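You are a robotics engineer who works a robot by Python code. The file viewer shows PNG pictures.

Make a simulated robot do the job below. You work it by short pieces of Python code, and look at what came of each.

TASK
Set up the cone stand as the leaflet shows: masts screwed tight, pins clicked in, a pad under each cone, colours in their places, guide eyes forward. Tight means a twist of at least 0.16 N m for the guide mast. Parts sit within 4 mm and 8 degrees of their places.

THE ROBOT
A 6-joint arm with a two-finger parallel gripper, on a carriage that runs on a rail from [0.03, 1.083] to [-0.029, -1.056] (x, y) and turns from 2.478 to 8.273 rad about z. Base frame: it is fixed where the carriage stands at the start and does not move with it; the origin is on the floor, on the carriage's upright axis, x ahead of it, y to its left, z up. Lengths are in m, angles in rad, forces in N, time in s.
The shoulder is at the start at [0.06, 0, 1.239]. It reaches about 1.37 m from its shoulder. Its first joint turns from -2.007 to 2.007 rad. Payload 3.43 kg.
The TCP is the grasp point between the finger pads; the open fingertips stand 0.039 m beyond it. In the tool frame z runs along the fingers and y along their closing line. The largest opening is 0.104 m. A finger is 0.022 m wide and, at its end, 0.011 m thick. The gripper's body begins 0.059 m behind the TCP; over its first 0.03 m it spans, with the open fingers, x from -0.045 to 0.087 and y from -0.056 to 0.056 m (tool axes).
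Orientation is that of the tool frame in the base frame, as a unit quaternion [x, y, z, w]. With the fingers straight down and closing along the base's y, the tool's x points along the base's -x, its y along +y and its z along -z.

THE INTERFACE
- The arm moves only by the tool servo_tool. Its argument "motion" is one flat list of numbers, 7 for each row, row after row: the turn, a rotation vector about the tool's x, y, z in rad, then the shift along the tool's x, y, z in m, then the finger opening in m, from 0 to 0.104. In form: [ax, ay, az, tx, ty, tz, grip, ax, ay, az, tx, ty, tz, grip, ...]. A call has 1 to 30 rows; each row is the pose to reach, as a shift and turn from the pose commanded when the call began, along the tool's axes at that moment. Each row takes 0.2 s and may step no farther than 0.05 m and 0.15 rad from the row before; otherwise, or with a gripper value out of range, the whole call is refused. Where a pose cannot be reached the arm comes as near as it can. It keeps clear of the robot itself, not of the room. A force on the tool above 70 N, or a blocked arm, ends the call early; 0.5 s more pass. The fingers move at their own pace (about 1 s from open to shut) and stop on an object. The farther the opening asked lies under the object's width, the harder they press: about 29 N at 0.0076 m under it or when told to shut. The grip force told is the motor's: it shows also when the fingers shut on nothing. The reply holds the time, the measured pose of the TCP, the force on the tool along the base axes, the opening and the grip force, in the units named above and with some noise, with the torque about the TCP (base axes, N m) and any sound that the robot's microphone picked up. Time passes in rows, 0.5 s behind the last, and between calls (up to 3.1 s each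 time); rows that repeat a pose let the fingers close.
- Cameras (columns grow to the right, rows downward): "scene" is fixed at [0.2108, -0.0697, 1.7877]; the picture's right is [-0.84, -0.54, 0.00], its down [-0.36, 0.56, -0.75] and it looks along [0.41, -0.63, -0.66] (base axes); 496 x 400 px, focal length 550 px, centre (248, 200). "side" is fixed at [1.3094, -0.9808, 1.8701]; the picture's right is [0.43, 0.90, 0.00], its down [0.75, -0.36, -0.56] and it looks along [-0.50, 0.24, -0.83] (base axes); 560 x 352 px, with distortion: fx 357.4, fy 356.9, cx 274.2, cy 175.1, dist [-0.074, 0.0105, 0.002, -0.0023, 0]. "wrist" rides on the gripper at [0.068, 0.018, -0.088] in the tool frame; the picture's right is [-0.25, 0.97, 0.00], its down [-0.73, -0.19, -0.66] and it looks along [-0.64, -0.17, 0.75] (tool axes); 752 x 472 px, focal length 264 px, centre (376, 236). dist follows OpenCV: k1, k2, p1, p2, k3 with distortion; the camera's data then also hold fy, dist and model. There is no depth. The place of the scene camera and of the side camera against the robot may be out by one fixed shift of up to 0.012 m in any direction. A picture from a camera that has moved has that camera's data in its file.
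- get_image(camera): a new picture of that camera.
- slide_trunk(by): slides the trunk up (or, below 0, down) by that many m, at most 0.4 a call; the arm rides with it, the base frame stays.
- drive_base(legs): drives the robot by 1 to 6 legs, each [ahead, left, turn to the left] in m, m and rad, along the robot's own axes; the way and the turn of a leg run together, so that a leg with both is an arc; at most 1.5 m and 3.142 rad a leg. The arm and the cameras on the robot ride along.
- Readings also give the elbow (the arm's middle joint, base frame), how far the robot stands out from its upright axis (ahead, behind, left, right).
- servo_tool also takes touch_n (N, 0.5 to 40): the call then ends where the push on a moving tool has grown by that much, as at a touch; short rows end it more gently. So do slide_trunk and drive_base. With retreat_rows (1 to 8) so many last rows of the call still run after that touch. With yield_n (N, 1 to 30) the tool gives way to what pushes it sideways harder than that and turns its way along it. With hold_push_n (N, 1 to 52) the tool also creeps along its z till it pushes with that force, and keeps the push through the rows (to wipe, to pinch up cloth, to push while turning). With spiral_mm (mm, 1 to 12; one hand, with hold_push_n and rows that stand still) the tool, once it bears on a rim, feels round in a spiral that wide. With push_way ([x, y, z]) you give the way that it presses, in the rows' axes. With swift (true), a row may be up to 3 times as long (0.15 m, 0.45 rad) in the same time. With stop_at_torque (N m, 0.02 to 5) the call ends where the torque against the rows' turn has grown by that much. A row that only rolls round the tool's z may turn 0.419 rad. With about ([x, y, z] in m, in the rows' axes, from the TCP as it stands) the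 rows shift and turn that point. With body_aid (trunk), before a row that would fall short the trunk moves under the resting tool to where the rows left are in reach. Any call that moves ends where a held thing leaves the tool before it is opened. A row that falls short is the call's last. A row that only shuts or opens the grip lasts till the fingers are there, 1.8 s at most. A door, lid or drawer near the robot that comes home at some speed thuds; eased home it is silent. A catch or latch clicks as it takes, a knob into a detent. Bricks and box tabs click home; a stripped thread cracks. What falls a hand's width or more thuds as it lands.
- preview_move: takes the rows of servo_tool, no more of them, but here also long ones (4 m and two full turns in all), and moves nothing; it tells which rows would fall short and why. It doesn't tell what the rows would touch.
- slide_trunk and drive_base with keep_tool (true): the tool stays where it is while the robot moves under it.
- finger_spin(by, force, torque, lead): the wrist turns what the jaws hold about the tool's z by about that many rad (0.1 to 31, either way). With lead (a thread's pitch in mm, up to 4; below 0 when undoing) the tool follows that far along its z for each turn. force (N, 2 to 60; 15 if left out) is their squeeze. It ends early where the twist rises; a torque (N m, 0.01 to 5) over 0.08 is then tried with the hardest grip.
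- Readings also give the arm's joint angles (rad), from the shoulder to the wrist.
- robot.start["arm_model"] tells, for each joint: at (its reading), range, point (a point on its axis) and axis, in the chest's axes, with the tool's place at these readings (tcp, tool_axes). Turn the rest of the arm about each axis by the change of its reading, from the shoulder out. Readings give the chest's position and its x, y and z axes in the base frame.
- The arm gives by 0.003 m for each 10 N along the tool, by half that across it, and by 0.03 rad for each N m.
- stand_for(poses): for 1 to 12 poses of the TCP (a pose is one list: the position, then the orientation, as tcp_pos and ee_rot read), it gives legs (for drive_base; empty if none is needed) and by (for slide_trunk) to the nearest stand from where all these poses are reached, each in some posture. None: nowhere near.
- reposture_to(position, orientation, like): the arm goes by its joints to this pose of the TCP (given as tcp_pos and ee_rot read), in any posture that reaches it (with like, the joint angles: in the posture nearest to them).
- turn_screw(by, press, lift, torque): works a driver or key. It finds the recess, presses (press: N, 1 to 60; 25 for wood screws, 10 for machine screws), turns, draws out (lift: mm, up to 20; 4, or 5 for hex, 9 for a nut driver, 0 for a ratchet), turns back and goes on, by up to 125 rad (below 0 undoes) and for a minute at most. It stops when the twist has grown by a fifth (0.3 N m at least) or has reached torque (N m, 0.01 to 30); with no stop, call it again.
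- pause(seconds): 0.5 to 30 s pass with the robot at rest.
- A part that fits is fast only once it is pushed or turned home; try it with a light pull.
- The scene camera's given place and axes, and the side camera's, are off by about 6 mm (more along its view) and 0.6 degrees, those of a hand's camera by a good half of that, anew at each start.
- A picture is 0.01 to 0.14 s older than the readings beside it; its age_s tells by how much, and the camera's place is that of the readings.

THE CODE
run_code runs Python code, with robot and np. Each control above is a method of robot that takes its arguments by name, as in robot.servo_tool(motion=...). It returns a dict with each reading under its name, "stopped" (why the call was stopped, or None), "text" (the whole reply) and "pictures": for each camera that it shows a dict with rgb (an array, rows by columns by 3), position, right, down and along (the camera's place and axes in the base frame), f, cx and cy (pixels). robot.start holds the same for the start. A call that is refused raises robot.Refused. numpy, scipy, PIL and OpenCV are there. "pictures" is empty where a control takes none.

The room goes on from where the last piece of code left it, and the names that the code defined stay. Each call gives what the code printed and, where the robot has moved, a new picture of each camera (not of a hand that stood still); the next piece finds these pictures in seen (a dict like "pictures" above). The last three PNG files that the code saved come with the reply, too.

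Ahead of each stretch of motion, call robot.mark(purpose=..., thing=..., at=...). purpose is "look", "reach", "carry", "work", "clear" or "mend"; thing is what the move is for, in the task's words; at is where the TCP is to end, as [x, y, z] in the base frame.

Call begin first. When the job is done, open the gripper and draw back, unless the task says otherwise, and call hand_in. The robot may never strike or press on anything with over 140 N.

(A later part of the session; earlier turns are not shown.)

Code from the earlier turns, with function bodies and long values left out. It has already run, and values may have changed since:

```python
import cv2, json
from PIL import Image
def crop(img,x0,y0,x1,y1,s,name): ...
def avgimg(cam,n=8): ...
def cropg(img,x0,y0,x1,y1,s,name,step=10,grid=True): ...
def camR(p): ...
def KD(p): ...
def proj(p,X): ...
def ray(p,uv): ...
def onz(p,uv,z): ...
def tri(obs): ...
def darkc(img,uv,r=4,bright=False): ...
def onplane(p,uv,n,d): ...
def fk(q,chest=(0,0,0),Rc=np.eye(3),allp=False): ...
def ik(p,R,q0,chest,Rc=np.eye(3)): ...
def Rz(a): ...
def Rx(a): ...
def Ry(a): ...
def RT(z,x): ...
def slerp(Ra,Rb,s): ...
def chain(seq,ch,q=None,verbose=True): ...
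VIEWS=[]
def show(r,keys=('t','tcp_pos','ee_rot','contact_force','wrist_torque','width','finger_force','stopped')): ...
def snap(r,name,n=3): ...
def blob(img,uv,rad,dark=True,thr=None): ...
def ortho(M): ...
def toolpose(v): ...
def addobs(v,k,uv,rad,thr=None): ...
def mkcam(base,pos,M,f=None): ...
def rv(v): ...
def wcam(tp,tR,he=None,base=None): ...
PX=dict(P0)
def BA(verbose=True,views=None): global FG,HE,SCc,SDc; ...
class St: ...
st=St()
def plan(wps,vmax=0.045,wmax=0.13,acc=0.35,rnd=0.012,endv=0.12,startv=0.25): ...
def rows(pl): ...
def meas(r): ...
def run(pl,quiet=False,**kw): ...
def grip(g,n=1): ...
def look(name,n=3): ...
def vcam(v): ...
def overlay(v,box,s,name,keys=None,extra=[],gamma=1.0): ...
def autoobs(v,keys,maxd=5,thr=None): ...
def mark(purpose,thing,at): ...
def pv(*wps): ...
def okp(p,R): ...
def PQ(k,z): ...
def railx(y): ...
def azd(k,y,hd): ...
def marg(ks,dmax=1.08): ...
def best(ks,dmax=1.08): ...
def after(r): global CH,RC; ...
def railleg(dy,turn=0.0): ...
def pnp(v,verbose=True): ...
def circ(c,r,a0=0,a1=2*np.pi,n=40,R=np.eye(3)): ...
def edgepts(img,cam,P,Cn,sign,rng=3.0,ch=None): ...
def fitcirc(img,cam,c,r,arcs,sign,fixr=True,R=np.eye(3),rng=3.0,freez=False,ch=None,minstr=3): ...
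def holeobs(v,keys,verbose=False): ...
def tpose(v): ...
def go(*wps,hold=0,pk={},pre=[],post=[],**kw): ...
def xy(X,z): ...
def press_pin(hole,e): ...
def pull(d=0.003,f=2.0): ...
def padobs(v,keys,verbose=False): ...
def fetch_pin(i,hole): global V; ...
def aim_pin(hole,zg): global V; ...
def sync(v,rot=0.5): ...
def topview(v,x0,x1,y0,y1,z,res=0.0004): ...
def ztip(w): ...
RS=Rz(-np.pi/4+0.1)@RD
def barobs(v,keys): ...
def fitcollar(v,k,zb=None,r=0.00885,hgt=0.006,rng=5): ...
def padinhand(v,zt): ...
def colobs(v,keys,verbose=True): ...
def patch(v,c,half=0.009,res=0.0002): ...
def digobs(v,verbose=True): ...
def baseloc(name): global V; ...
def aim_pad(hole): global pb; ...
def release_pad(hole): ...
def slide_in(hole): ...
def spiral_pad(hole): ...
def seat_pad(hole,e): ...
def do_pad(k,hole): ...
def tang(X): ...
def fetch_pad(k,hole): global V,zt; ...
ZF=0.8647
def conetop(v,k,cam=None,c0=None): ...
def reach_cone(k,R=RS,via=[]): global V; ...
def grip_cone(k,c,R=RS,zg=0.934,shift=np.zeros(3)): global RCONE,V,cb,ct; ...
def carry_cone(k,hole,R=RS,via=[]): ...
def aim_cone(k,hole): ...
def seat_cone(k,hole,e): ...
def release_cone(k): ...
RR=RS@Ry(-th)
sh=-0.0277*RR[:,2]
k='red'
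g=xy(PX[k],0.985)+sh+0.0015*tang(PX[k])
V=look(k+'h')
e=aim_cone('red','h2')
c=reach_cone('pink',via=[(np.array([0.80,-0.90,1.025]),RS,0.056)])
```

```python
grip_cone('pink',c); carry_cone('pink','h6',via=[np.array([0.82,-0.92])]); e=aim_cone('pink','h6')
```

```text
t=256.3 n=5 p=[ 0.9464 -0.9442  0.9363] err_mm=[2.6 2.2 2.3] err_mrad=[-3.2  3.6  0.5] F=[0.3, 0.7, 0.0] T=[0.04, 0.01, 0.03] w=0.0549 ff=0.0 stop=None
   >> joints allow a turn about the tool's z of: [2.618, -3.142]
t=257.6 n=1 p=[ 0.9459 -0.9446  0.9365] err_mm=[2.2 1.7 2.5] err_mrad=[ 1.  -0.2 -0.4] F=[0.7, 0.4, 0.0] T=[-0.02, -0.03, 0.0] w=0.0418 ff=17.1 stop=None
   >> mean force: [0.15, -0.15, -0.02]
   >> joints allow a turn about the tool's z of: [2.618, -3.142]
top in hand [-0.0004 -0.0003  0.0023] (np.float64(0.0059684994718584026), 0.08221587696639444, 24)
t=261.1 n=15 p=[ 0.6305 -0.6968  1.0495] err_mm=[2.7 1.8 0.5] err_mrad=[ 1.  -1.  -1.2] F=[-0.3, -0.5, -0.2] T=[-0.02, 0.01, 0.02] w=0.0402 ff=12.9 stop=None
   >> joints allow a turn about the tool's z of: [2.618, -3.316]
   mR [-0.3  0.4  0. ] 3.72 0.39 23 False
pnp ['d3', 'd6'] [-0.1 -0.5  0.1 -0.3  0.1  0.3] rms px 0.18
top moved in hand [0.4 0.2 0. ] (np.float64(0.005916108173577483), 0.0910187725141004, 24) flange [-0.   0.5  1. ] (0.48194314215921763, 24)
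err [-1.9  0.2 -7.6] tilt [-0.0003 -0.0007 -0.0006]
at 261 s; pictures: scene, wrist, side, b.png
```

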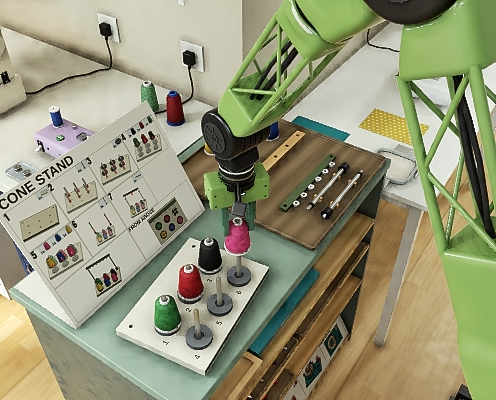

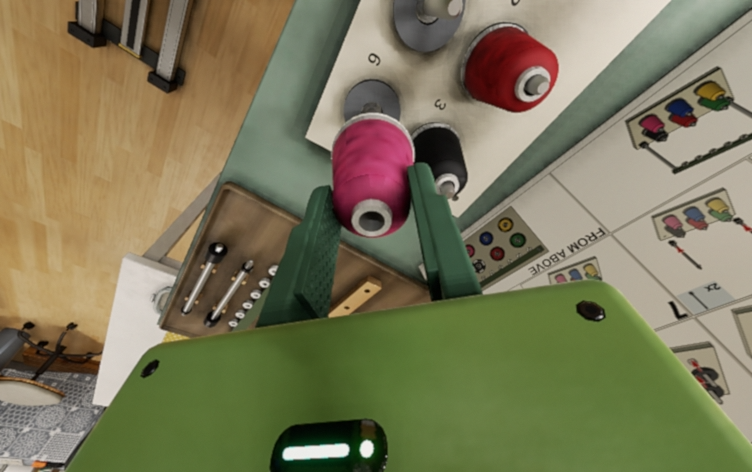

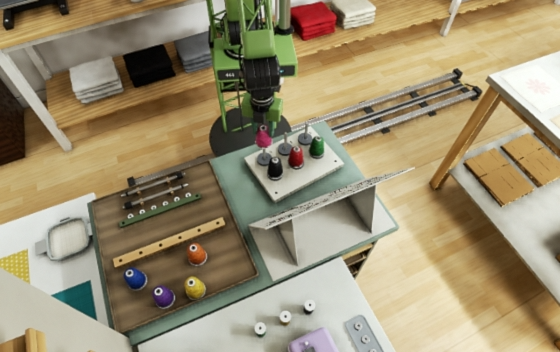

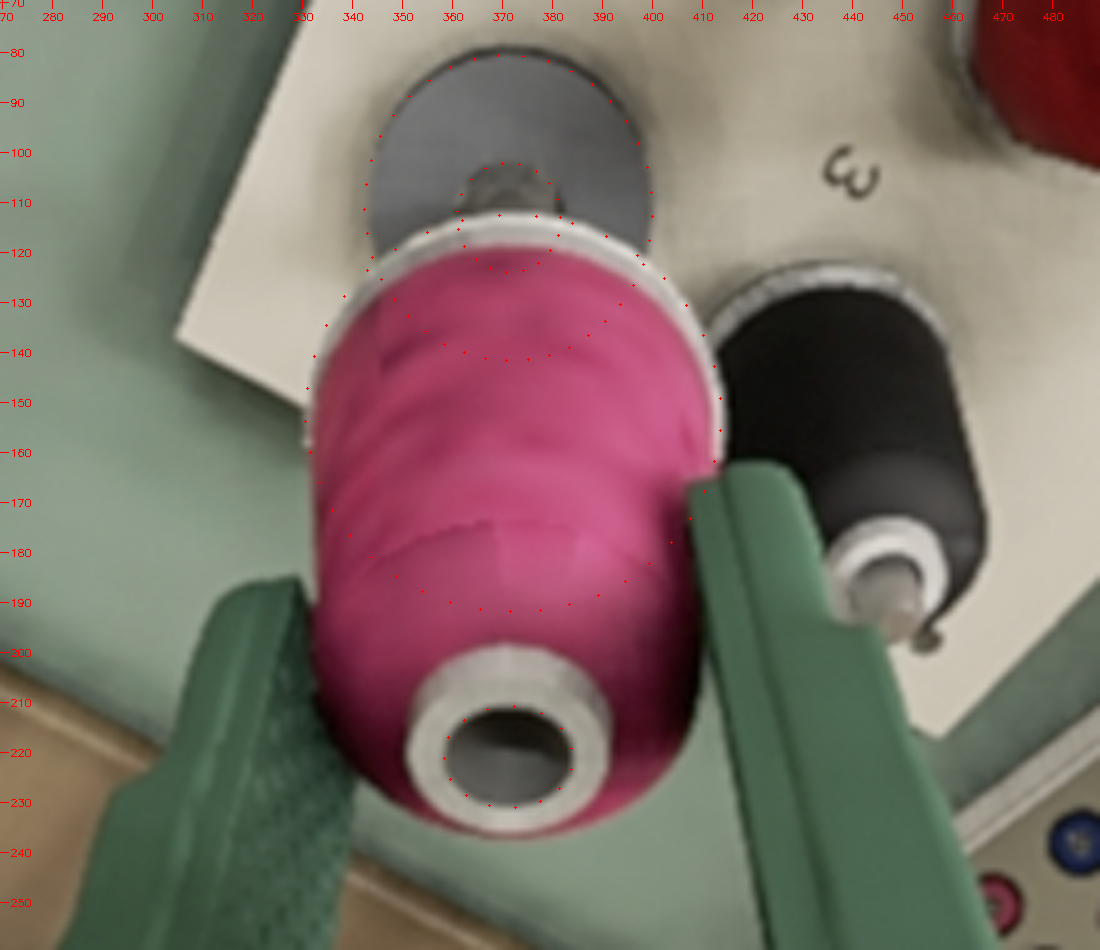

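```python
def seat_cone(k,hole,e):
    d=np.r_[e[:2],0]; t_=tang(PX[hole]); ct_=d@t_
    drift=np.zeros(3)
    if ct_<-0.0012: d=d-t_*max(ct_,-0.0015); drift=-0.0003*t_
    else: d=d-t_*min(ct_,0); drift=0.0006*t_
    t=st.p+d; zs=st.p[2]+e[2]-0.080+0.0003
    zz=np.linspace(st.p[2]-0.003,zs,18)
    pl=[(xy(t+drift*i/17,z),st.R,st.g) for i,z in enumerate(zz)]
    r=run(pl,touch_n=7)
    p,R=baseloc(hole+'cs'); b=p+R@cb-PX[hole]; print('cone foot over base',(b*1000).round(1))
    overlay(V,(270,90,490,280),4,'c.png',gamma=0.8)
    return b[2]<0.0135
assert seat_cone('pink','h6',e); release_cone('pink')
c=reach_cone('blue'); assert c[2]<0.4 and np.linalg.norm(c[0]-PX['blue'])<0.005
grip_cone('blue',c,zg=0.932); carry_cone('blue','h5'); e=aim_cone('blue','h5')
```

```text
t=265.1 n=18 p=[ 0.6273 -0.6965  0.9638] err_mm=[1.1 1.  2.1] err_mrad=[-1.6  0.1  0.7] F=[0.7, 0.6, -0.4] T=[0.0, -0.01, 0.03] w=0.0402 ff=13.9 stop=None
   >> joints allow a turn about the tool's z of: [2.618, -3.316]
   mR [-4.7  7.1  0. ] 13.8 0.88 10 False
pnp ['d3', 'd6'] [ 0.4  0.1  0.3  0.1 -0.1  0.2] rms px 0.12
cone foot over base [-0.7  0.1 12. ]
t=265.7 n=1 p=[ 0.6272 -0.6966  0.9638] err_mm=[1.  0.9 2.2] err_mrad=[-1.5 -0.   0.7] F=[0.1, 0.1, 0.1] T=[0.02, -0.02, 0.0] w=0.0561 ff=0.0 stop=None
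   >> mean force: [0.03, -0.05, -0.31]
   >> joints allow a turn about the tool's z of: [2.618, -3.316]
t=269.6 n=17 p=[ 0.8546 -1.1939  0.9884] err_mm=[1.7 3.7 3.4] err_mrad=[-0.1 -2.2 -0.4] F=[-0.3, 0.1, -0.1] T=[0.02, 0.04, 0.0] w=0.0567 ff=0.0 stop=None
   >> joints allow a turn about the tool's z of: [2.967, -2.967]
blue [-1.6 -0.7  0. ] (np.float64(0.005821763133164012), 0.08533473585747463, 24)
t=271.0 n=6 p=[ 0.851  -1.2023  0.9304] err_mm=[ 0.5 -2.8 -1.6] err_mrad=[-1.3 -1.6  0.7] F=[-0.4, 0.3, 0.7] T=[0.01, -0.01, 0.02] w=0.0542 ff=0.0 stop=None
   >> joints allow a turn about the tool's z of: [2.967, -2.967]
t=271.8 n=1 p=[ 0.8509 -1.2023  0.9304] err_mm=[ 0.5 -2.8 -1.6] err_mrad=[-2.2 -2.   1.2] F=[-0.1, 0.5, -0.1] T=[-0.01, -0.01, 0.0] w=0.0449 ff=25.5 stop=None
   >> mean force: [0.13, 0.13, -0.25]
   >> joints allow a turn about the tool's z of: [2.967, -2.967]
top in hand [ 0.0016 -0.0002 -0.0039] (np.float64(0.005905159492226188), 0.08016110943402194, 24)
t=276.4 n=20 p=[ 0.6218 -0.6197  1.0433] err_mm=[ 0.9 -4.   0.5] err_mrad=[-0.5 -1.1  0.7] F=[-0.3, -0.1, 0.7] T=[0.0, -0.02, -0.01] w=0.0449 ff=25.2 stop=None
   >> joints allow a turn about the tool's z of: [2.443, -3.491]
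   mR [ 1.2 -1.   0. ] 2.92 0.23 24 False
pnp ['d2', 'd5', 'mL'] [-0.2  0.8 -0.4  0.2  0.3  0.3] rms px 0.1
top moved in hand [ 0. -0. -0.] (np.float64(0.005934075760258554), 0.07758430857974055, 24) flange [0.1 0.3 1. ] (0.48700014240001677, 24)
err [-0.4  5.2 -7.1] tilt [ 0.0019  0.0012 -0.0003]
at 276 s; pictures: scene, wrist, side, c.png, a.png, b.png
```

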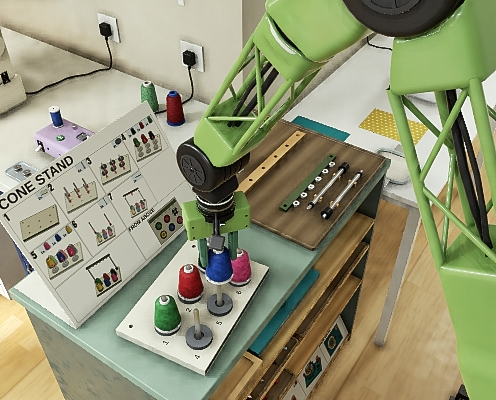

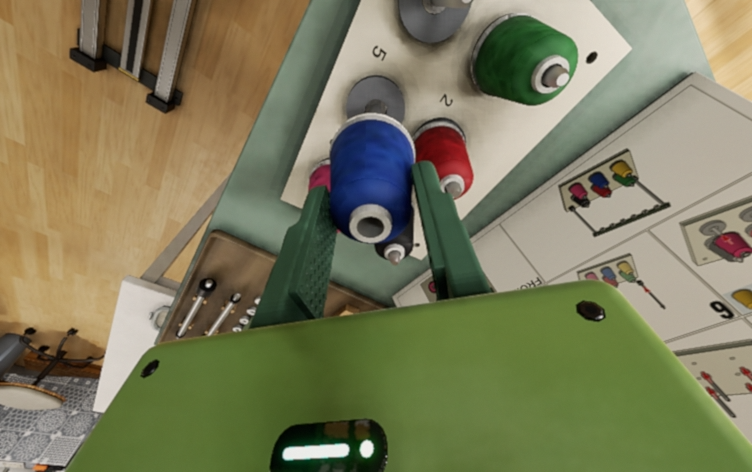

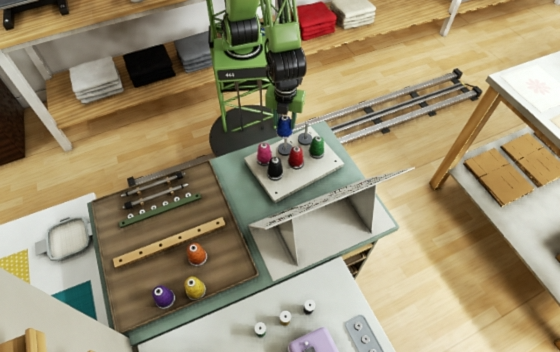

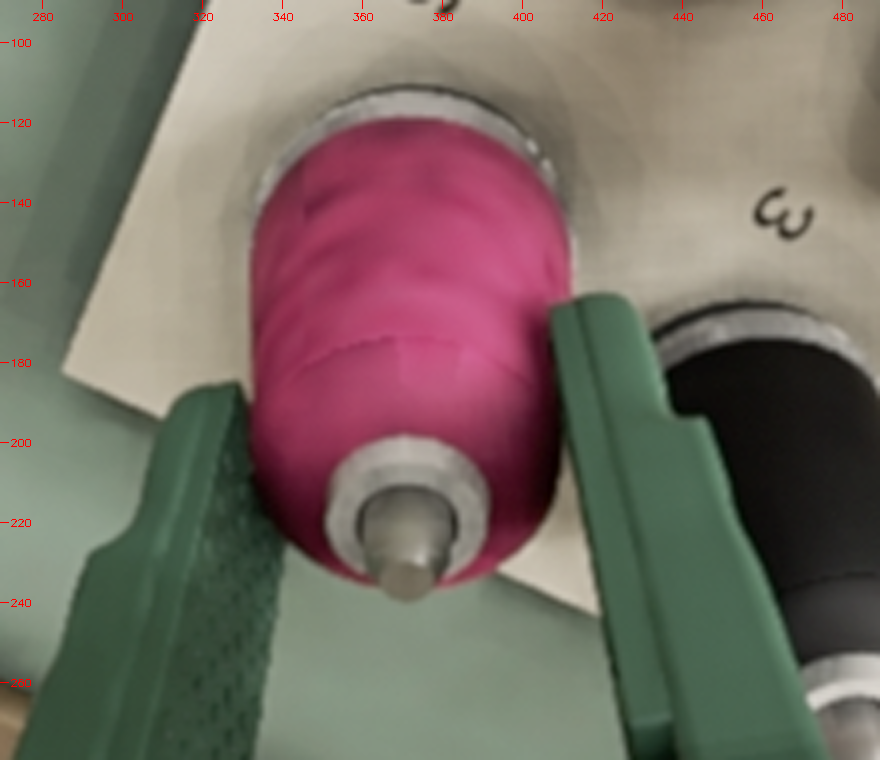

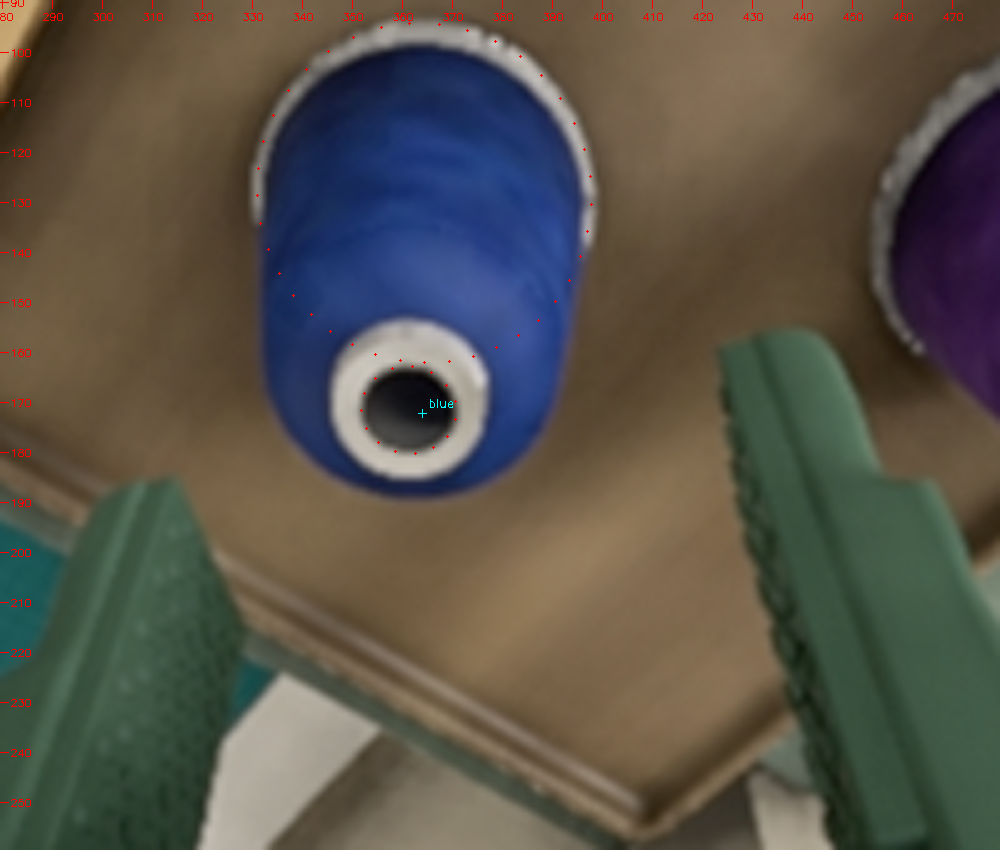

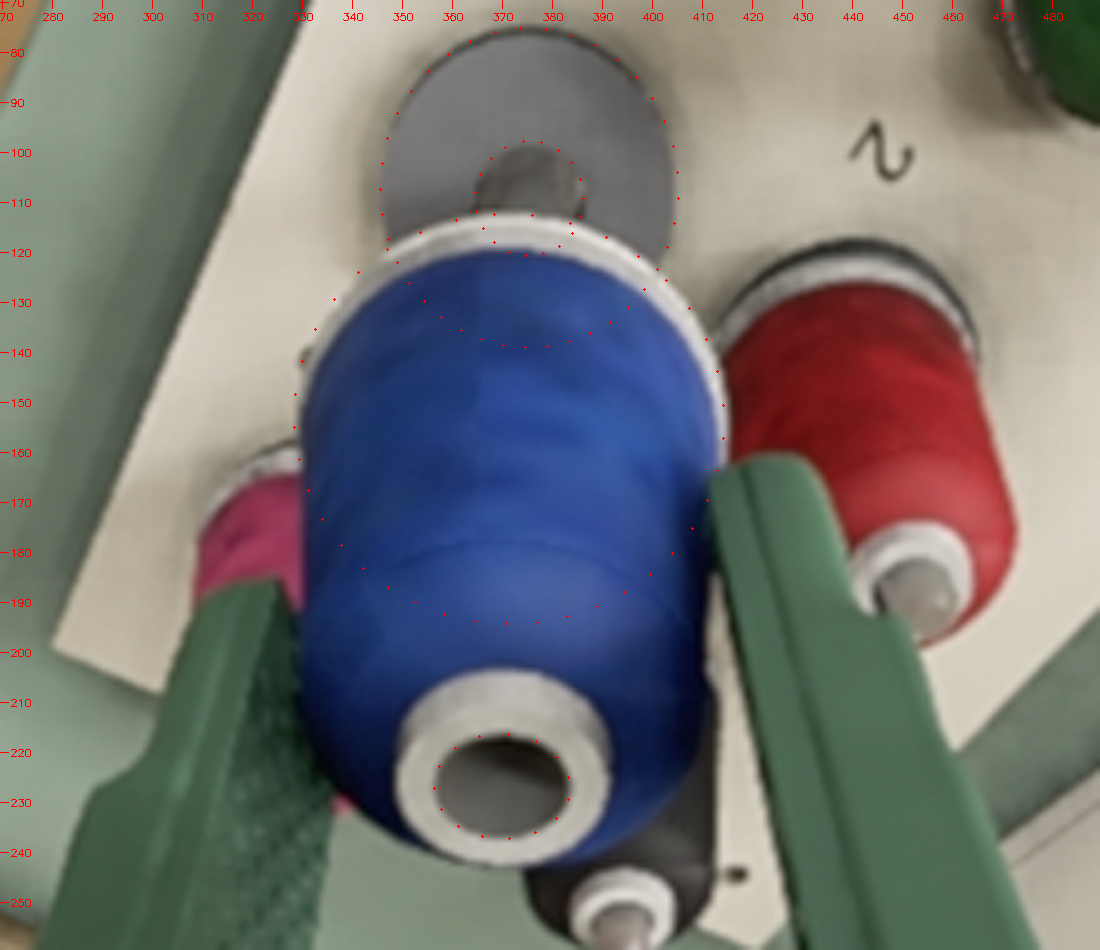

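```python
assert seat_cone('blue','h5',e); release_cone('blue')
c=reach_cone('yellow',via=[(np.array([0.79,-0.89,1.025]),RS,0.056)]); assert c[2]<0.4 and np.linalg.norm(c[0]-PX['yellow'])<0.005
grip_cone('yellow',c,zg=0.932); carry_cone('yellow','h4',via=[np.array([0.80,-0.88])]); e=aim_cone('yellow','h4')
```

```text
t=280.9 n=18 p=[ 0.6189 -0.6127  0.9569] err_mm=[-1.7 -2.7  0.9] err_mrad=[-0.7 -0.3 -0.1] F=[-0.5, 0.3, 1.4] T=[-0.03, 0.01, 0.01] w=0.0449 ff=25.4 stop=stopped in row 18: the force on the tool changed by as much as was asked; the commanded pose now lies on the row's line, as far along as the tool got
   >> joints allow a turn about the tool's z of: [2.443, -3.491]
   >> stopped in row 18: the force on the tool changed by as much as was asked; the commanded pose now lies on the row's line, as far along as the tool got
   mL [0. 0. 0.] 3.7 nan 0 False
pnp ['d2', 'd5'] [ 0.9  0.3 -0.1  0.  -0.1  0.2] rms px 0.15
cone foot over base [-1.4  1.3 11. ]
t=281.4 n=1 p=[ 0.6193 -0.6133  0.9552] err_mm=[ 0.4 -0.6 -1.7] err_mrad=[-0.1  0.4  0.2] F=[0.3, -0.1, 0.2] T=[-0.02, -0.04, 0.01] w=0.0559 ff=0.0 stop=None
   >> mean force: [0.02, 0.29, 0.09]
   >> joints allow a turn about the tool's z of: [2.443, -3.491]
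t=285.3 n=17 p=[ 0.9474 -1.0515  0.9852] err_mm=[-0.5  2.9  0.2] err_mrad=[-2.1 -1.3  1.7] F=[-0.7, 0.2, 0.6] T=[0.0, 0.01, 0.06] w=0.0568 ff=0.0 stop=None
   >> joints allow a turn about the tool's z of: [2.793, -3.142]
yellow [-0.8  0.2  0. ] (np.float64(0.005845814575908709), 0.09048913930514683, 24)
t=286.9 n=6 p=[ 0.9473 -1.0589  0.931 ] err_mm=[ 1.  -3.4 -1. ] err_mrad=[-1.1  1.6  0.8] F=[0.7, 0.3, 0.8] T=[-0.04, 0.0, 0.0] w=0.0544 ff=0.1 stop=None
   >> joints allow a turn about the tool's z of: [2.793, -3.142]
t=287.6 n=1 p=[ 0.9474 -1.059   0.9307] err_mm=[ 1.  -3.5 -1.3] err_mrad=[-1.2  1.6  0.7] F=[-0.1, -0.6, -0.3] T=[0.01, -0.03, -0.01] w=0.0451 ff=24.6 stop=None
   >> mean force: [0.03, -0.23, 0.25]
   >> joints allow a turn about the tool's z of: [2.793, -3.142]
top in hand [ 0.0016 -0.0003 -0.0035] (np.float64(0.005992043160266856), 0.08554411028276958, 24)
t=292.1 n=20 p=[ 0.6151 -0.5316  1.0432] err_mm=[ 3.  -0.6  0. ] err_mrad=[-0.5  0.5  1.3] F=[0.4, 0.7, 0.7] T=[0.0, 0.01, 0.02] w=0.0451 ff=24.7 stop=None
   >> joints allow a turn about the tool's z of: [2.269, -3.665]
pnp ['d1', 'd4', 'mL', 'mR'] [ 0.2  0.7 -0.3  0.3  0.   0.4] rms px 0.06
top moved in hand [-0.  0. -0.] (np.float64(0.005984956012249469), 0.11397276978237508, 24) flange [-0.3  0.4  1. ] (0.5734256413742924, 24)
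err [-3.1  1.9 -6.7] tilt [ 0.001  -0.0011  0.001 ]
at 292 s; pictures: scene, wrist, side, c.png, a.png, b.png
```

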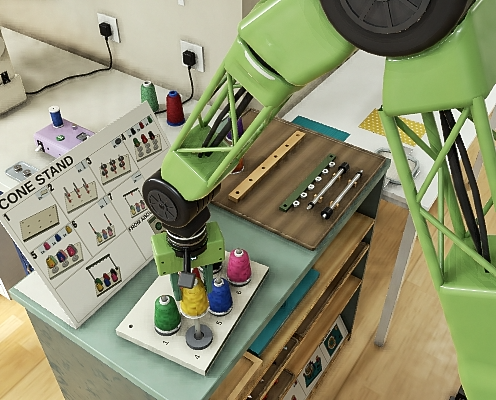

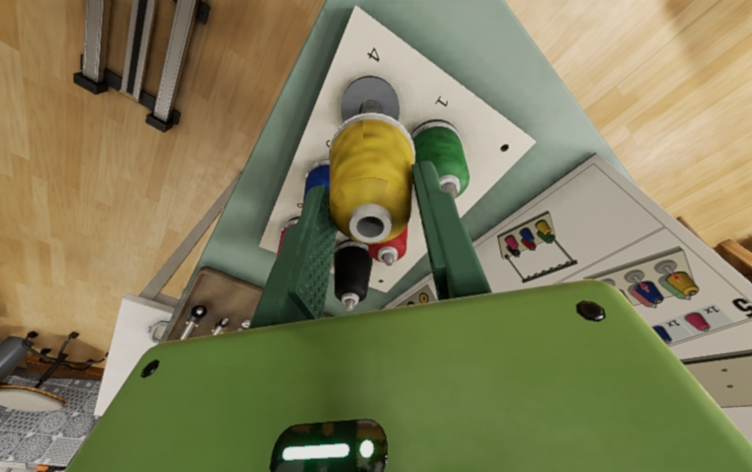

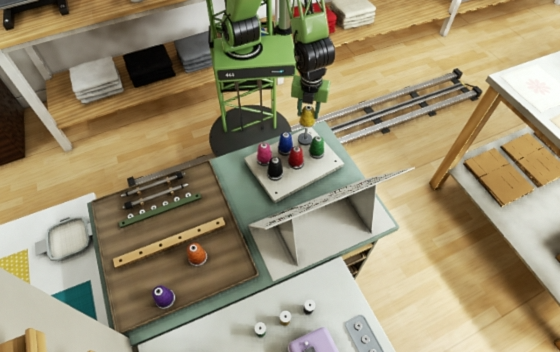

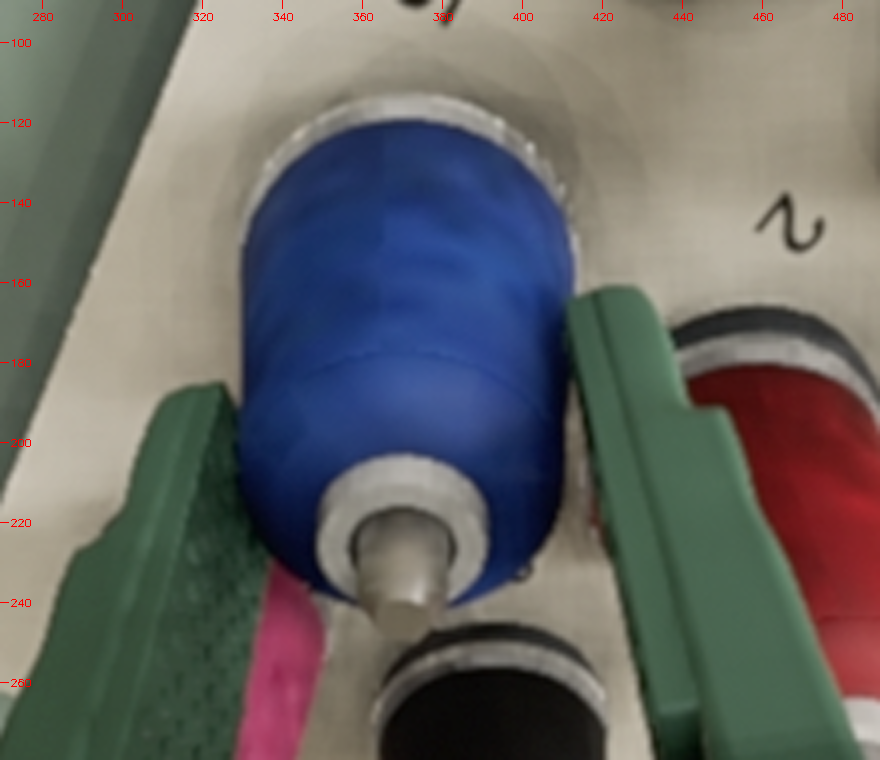

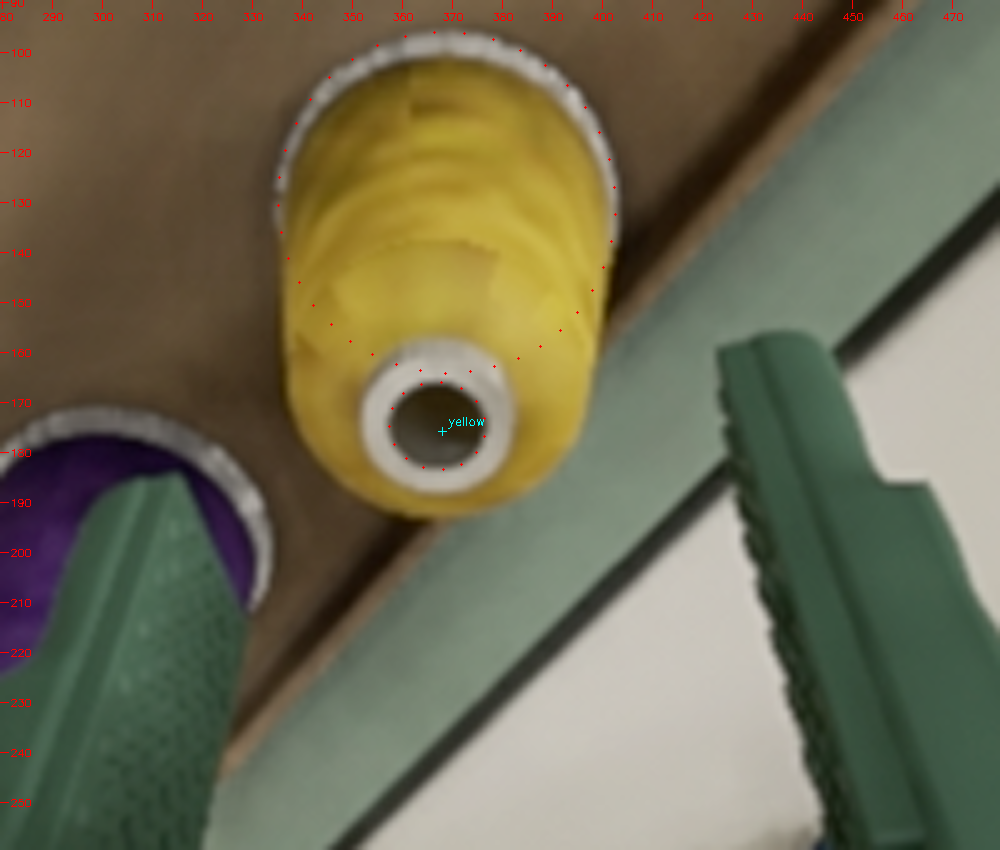

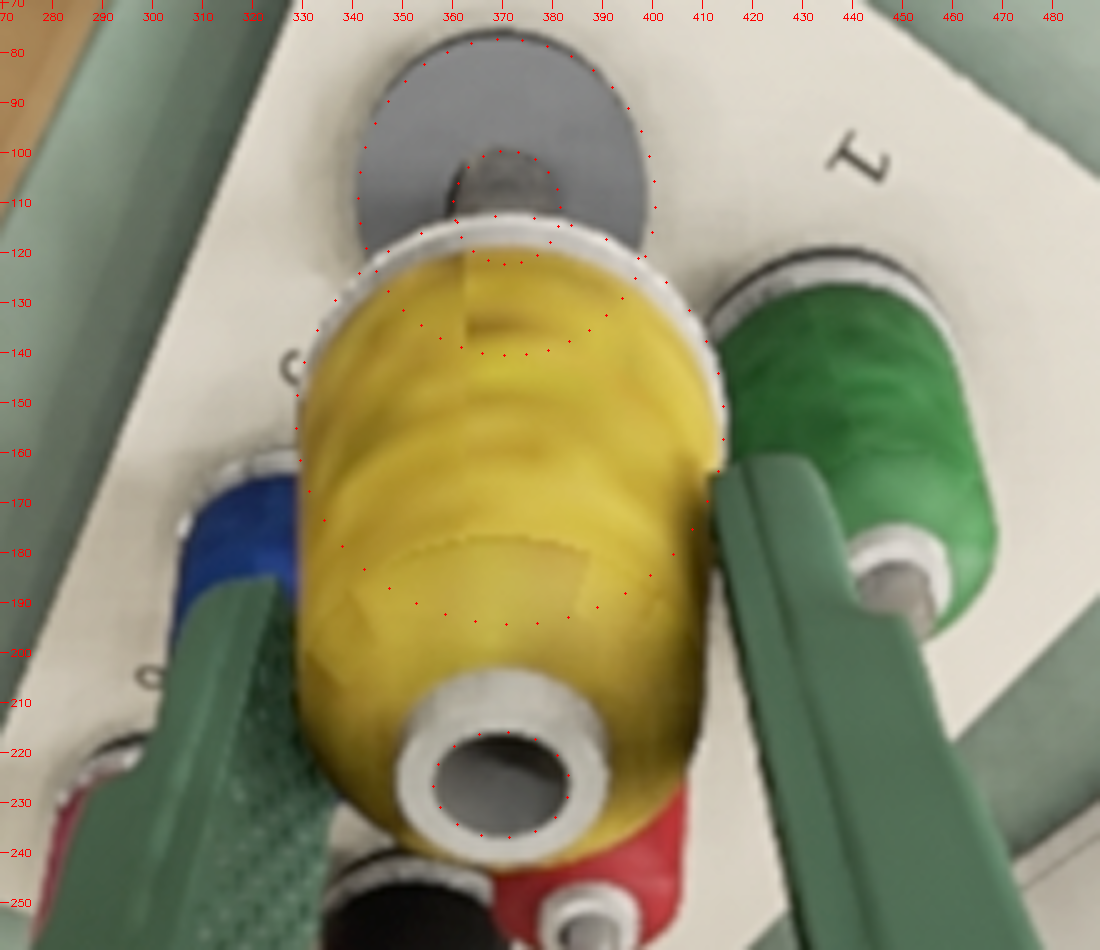

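```python
assert seat_cone('yellow','h4',e); release_cone('yellow')
print([v['name'] for v in VIEWS])
vb={v['name']:v for v in VIEWS}
v=vb['pad5g']; overlay(v,(0,30,200,200),7,'a.png',gamma=0.6)
v=vb['pad0h']; overlay(v,(0,0,752,330),2,'b.png',gamma=0.7)
```

```text
t=296.2 n=18 p=[ 0.6109 -0.53    0.9567] err_mm=[ 1.8 -1.5 -0.1] err_mrad=[ 0.5 -0.2  1.9] F=[-0.1, 1.5, 1.9] T=[0.05, 0.04, 0.01] w=0.0451 ff=24.8 stop=None
   >> joints allow a turn about the tool's z of: [2.269, -3.665]
pnp ['d1', 'd4', 'mL'] [ 0.6  0.7 -0.5  0.1  0.   0.1] rms px 0.1
cone foot over base [-0.7 -0.3 10. ]
t=296.8 n=1 p=[ 0.6107 -0.53    0.9565] err_mm=[ 1.7 -1.5 -0.3] err_mrad=[ 0.4 -0.6  1.8] F=[0.6, -0.2, 0.1] T=[-0.03, -0.04, -0.03] w=0.0561 ff=0.1 stop=None
   >> mean force: [0.59, 0.26, 1.2]
   >> joints allow a turn about the tool's z of: [2.269, -3.665]
['start', 'drv', 'drv2', 'pin1h', 'pin1g', 'h1h', 'h1b', 'h1h2', 'h1t', 'h1p', 'h4h', 'h4h', 'h4p', 'h2h', 'h2h', 'h2h', 'pin4h', 'h5h', 'h5h', 'pin5h', 'h3h', 'pin6h', 'h6h', 'pad5h', 'pad5g', 't3h', 't3l', 't3s', 't3r', 'pad4h', 'h6ph', 'h6pl', 'h6ps', 'h6ps', 'h6ps', 'h6pr', 'pad3h', 'h2ph', 'h2pl', 'h2ps', 'h2pr', 'pad2h', 'h5ph', 'h5pl', 'h5ps', 'h5pr', 'pad1h', 'h1ph', 'h1pl', 'h1ps', 'h1pr', 'pad0h', 'h4ph', 'h4pl', 'h4ps', 'h4pr', 'greenh', 'greeng', 'h1ch', 'h1cs', 'blackh', 'blackg', 'h3ch', 'h3cs', 'redh', 'redg', 'h2ch', 'h2cs', 'pinkh', 'pinkg', 'h6ch', 'h6cs', 'blueh', 'blueg', 'h5ch', 'h5cs', 'yellowh', 'yellowg', 'h4ch', 'h4cs']
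at 297 s; pictures: scene, wrist, side, c.png, a.png, b.png
```

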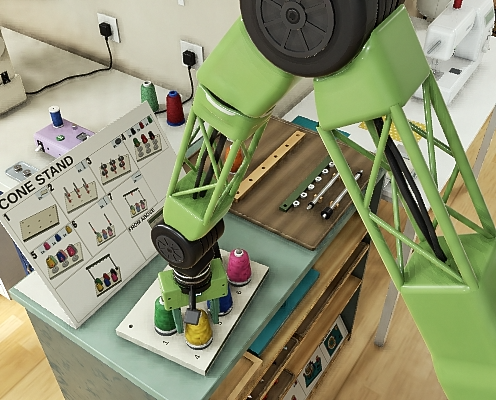

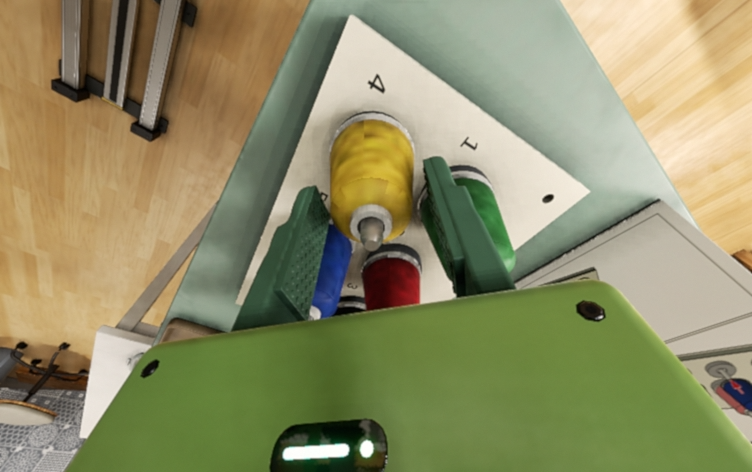

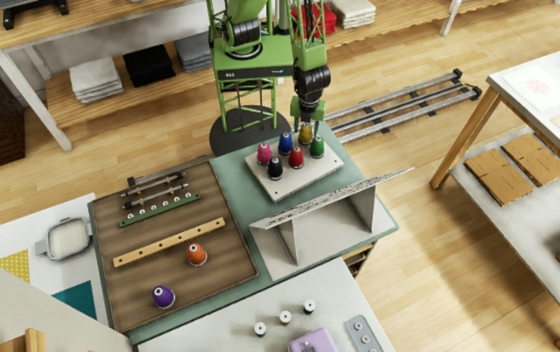

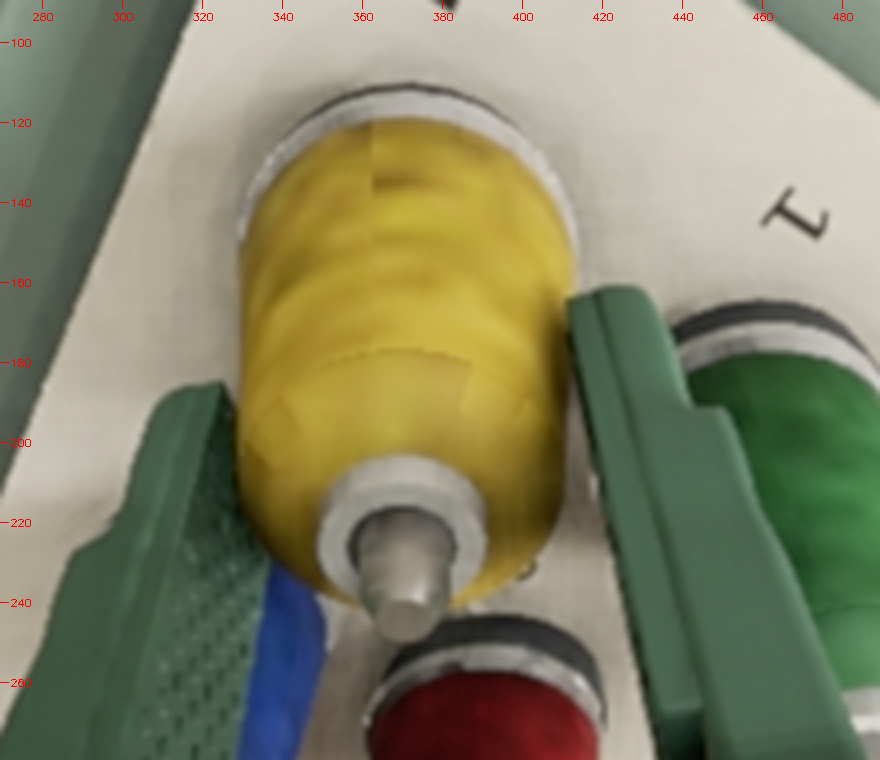

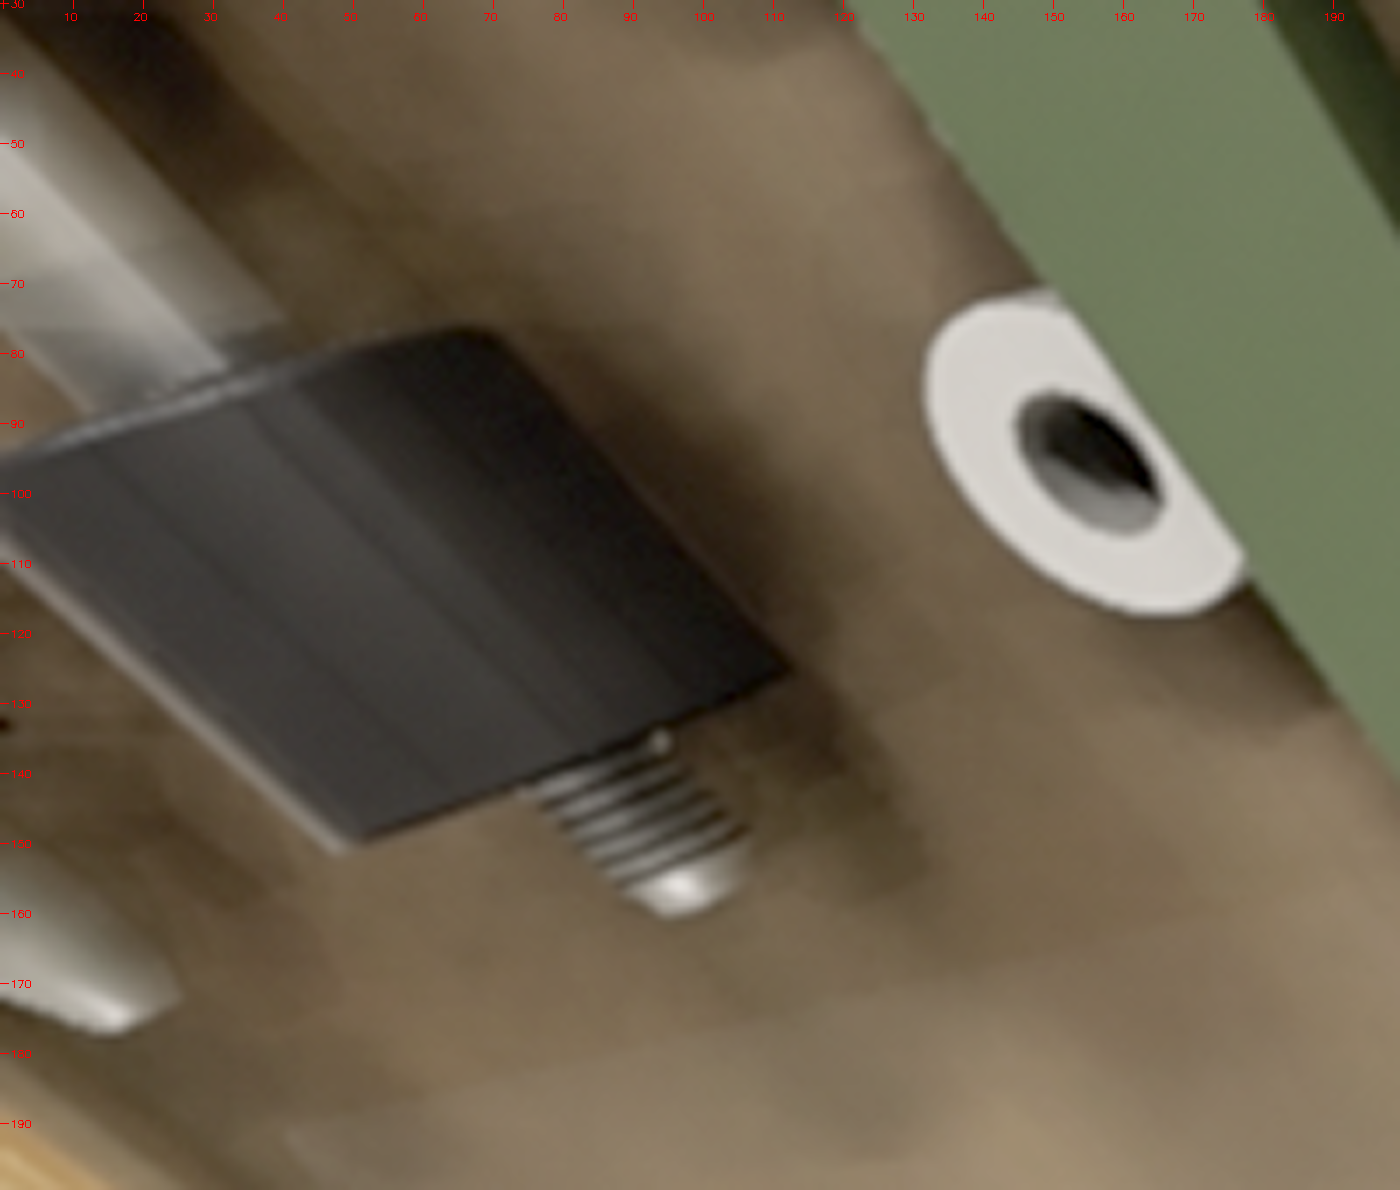

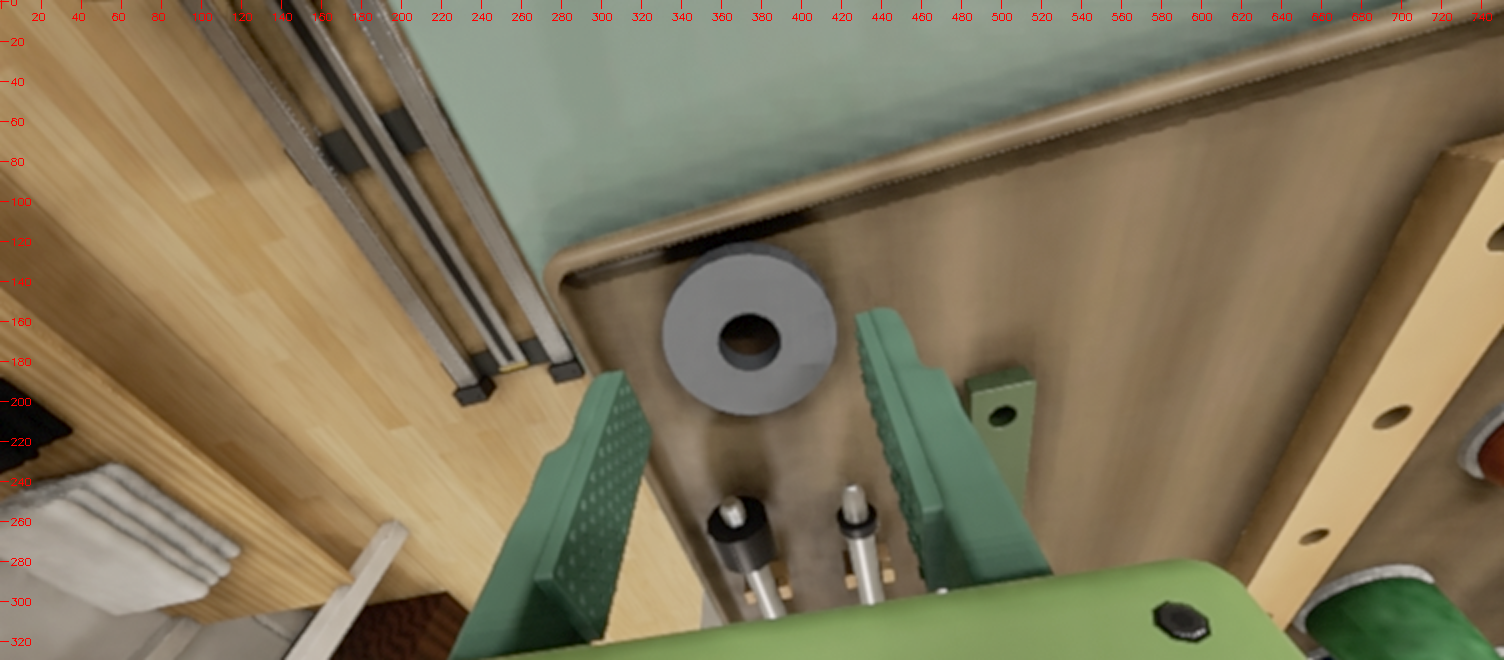

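```python
ims=[topview(vb[n],0.54,0.68,-1.21,-0.94,0.880,0.0002) for n in('pad3h','pad2h','drv2')]
Image.fromarray(np.vstack(ims[:2])).save('a.png')
ims=[topview(vb[n],0.54,0.68,-1.21,-0.94,0.880,0.0002) for n in('pad5h','h3ch')]
Image.fromarray(np.vstack(ims)).save('b.png')
A=np.vstack([vb['pad3h']['rgb'][:330],vb['pad2h']['rgb'][:330]]); Image.fromarray(cv2.resize(A,None,fx=2,fy=2,interpolation=cv2.INTER_CUBIC)).save('c.png')
```

```text
at 297 s; pictures: a.png, b.png, c.png
```

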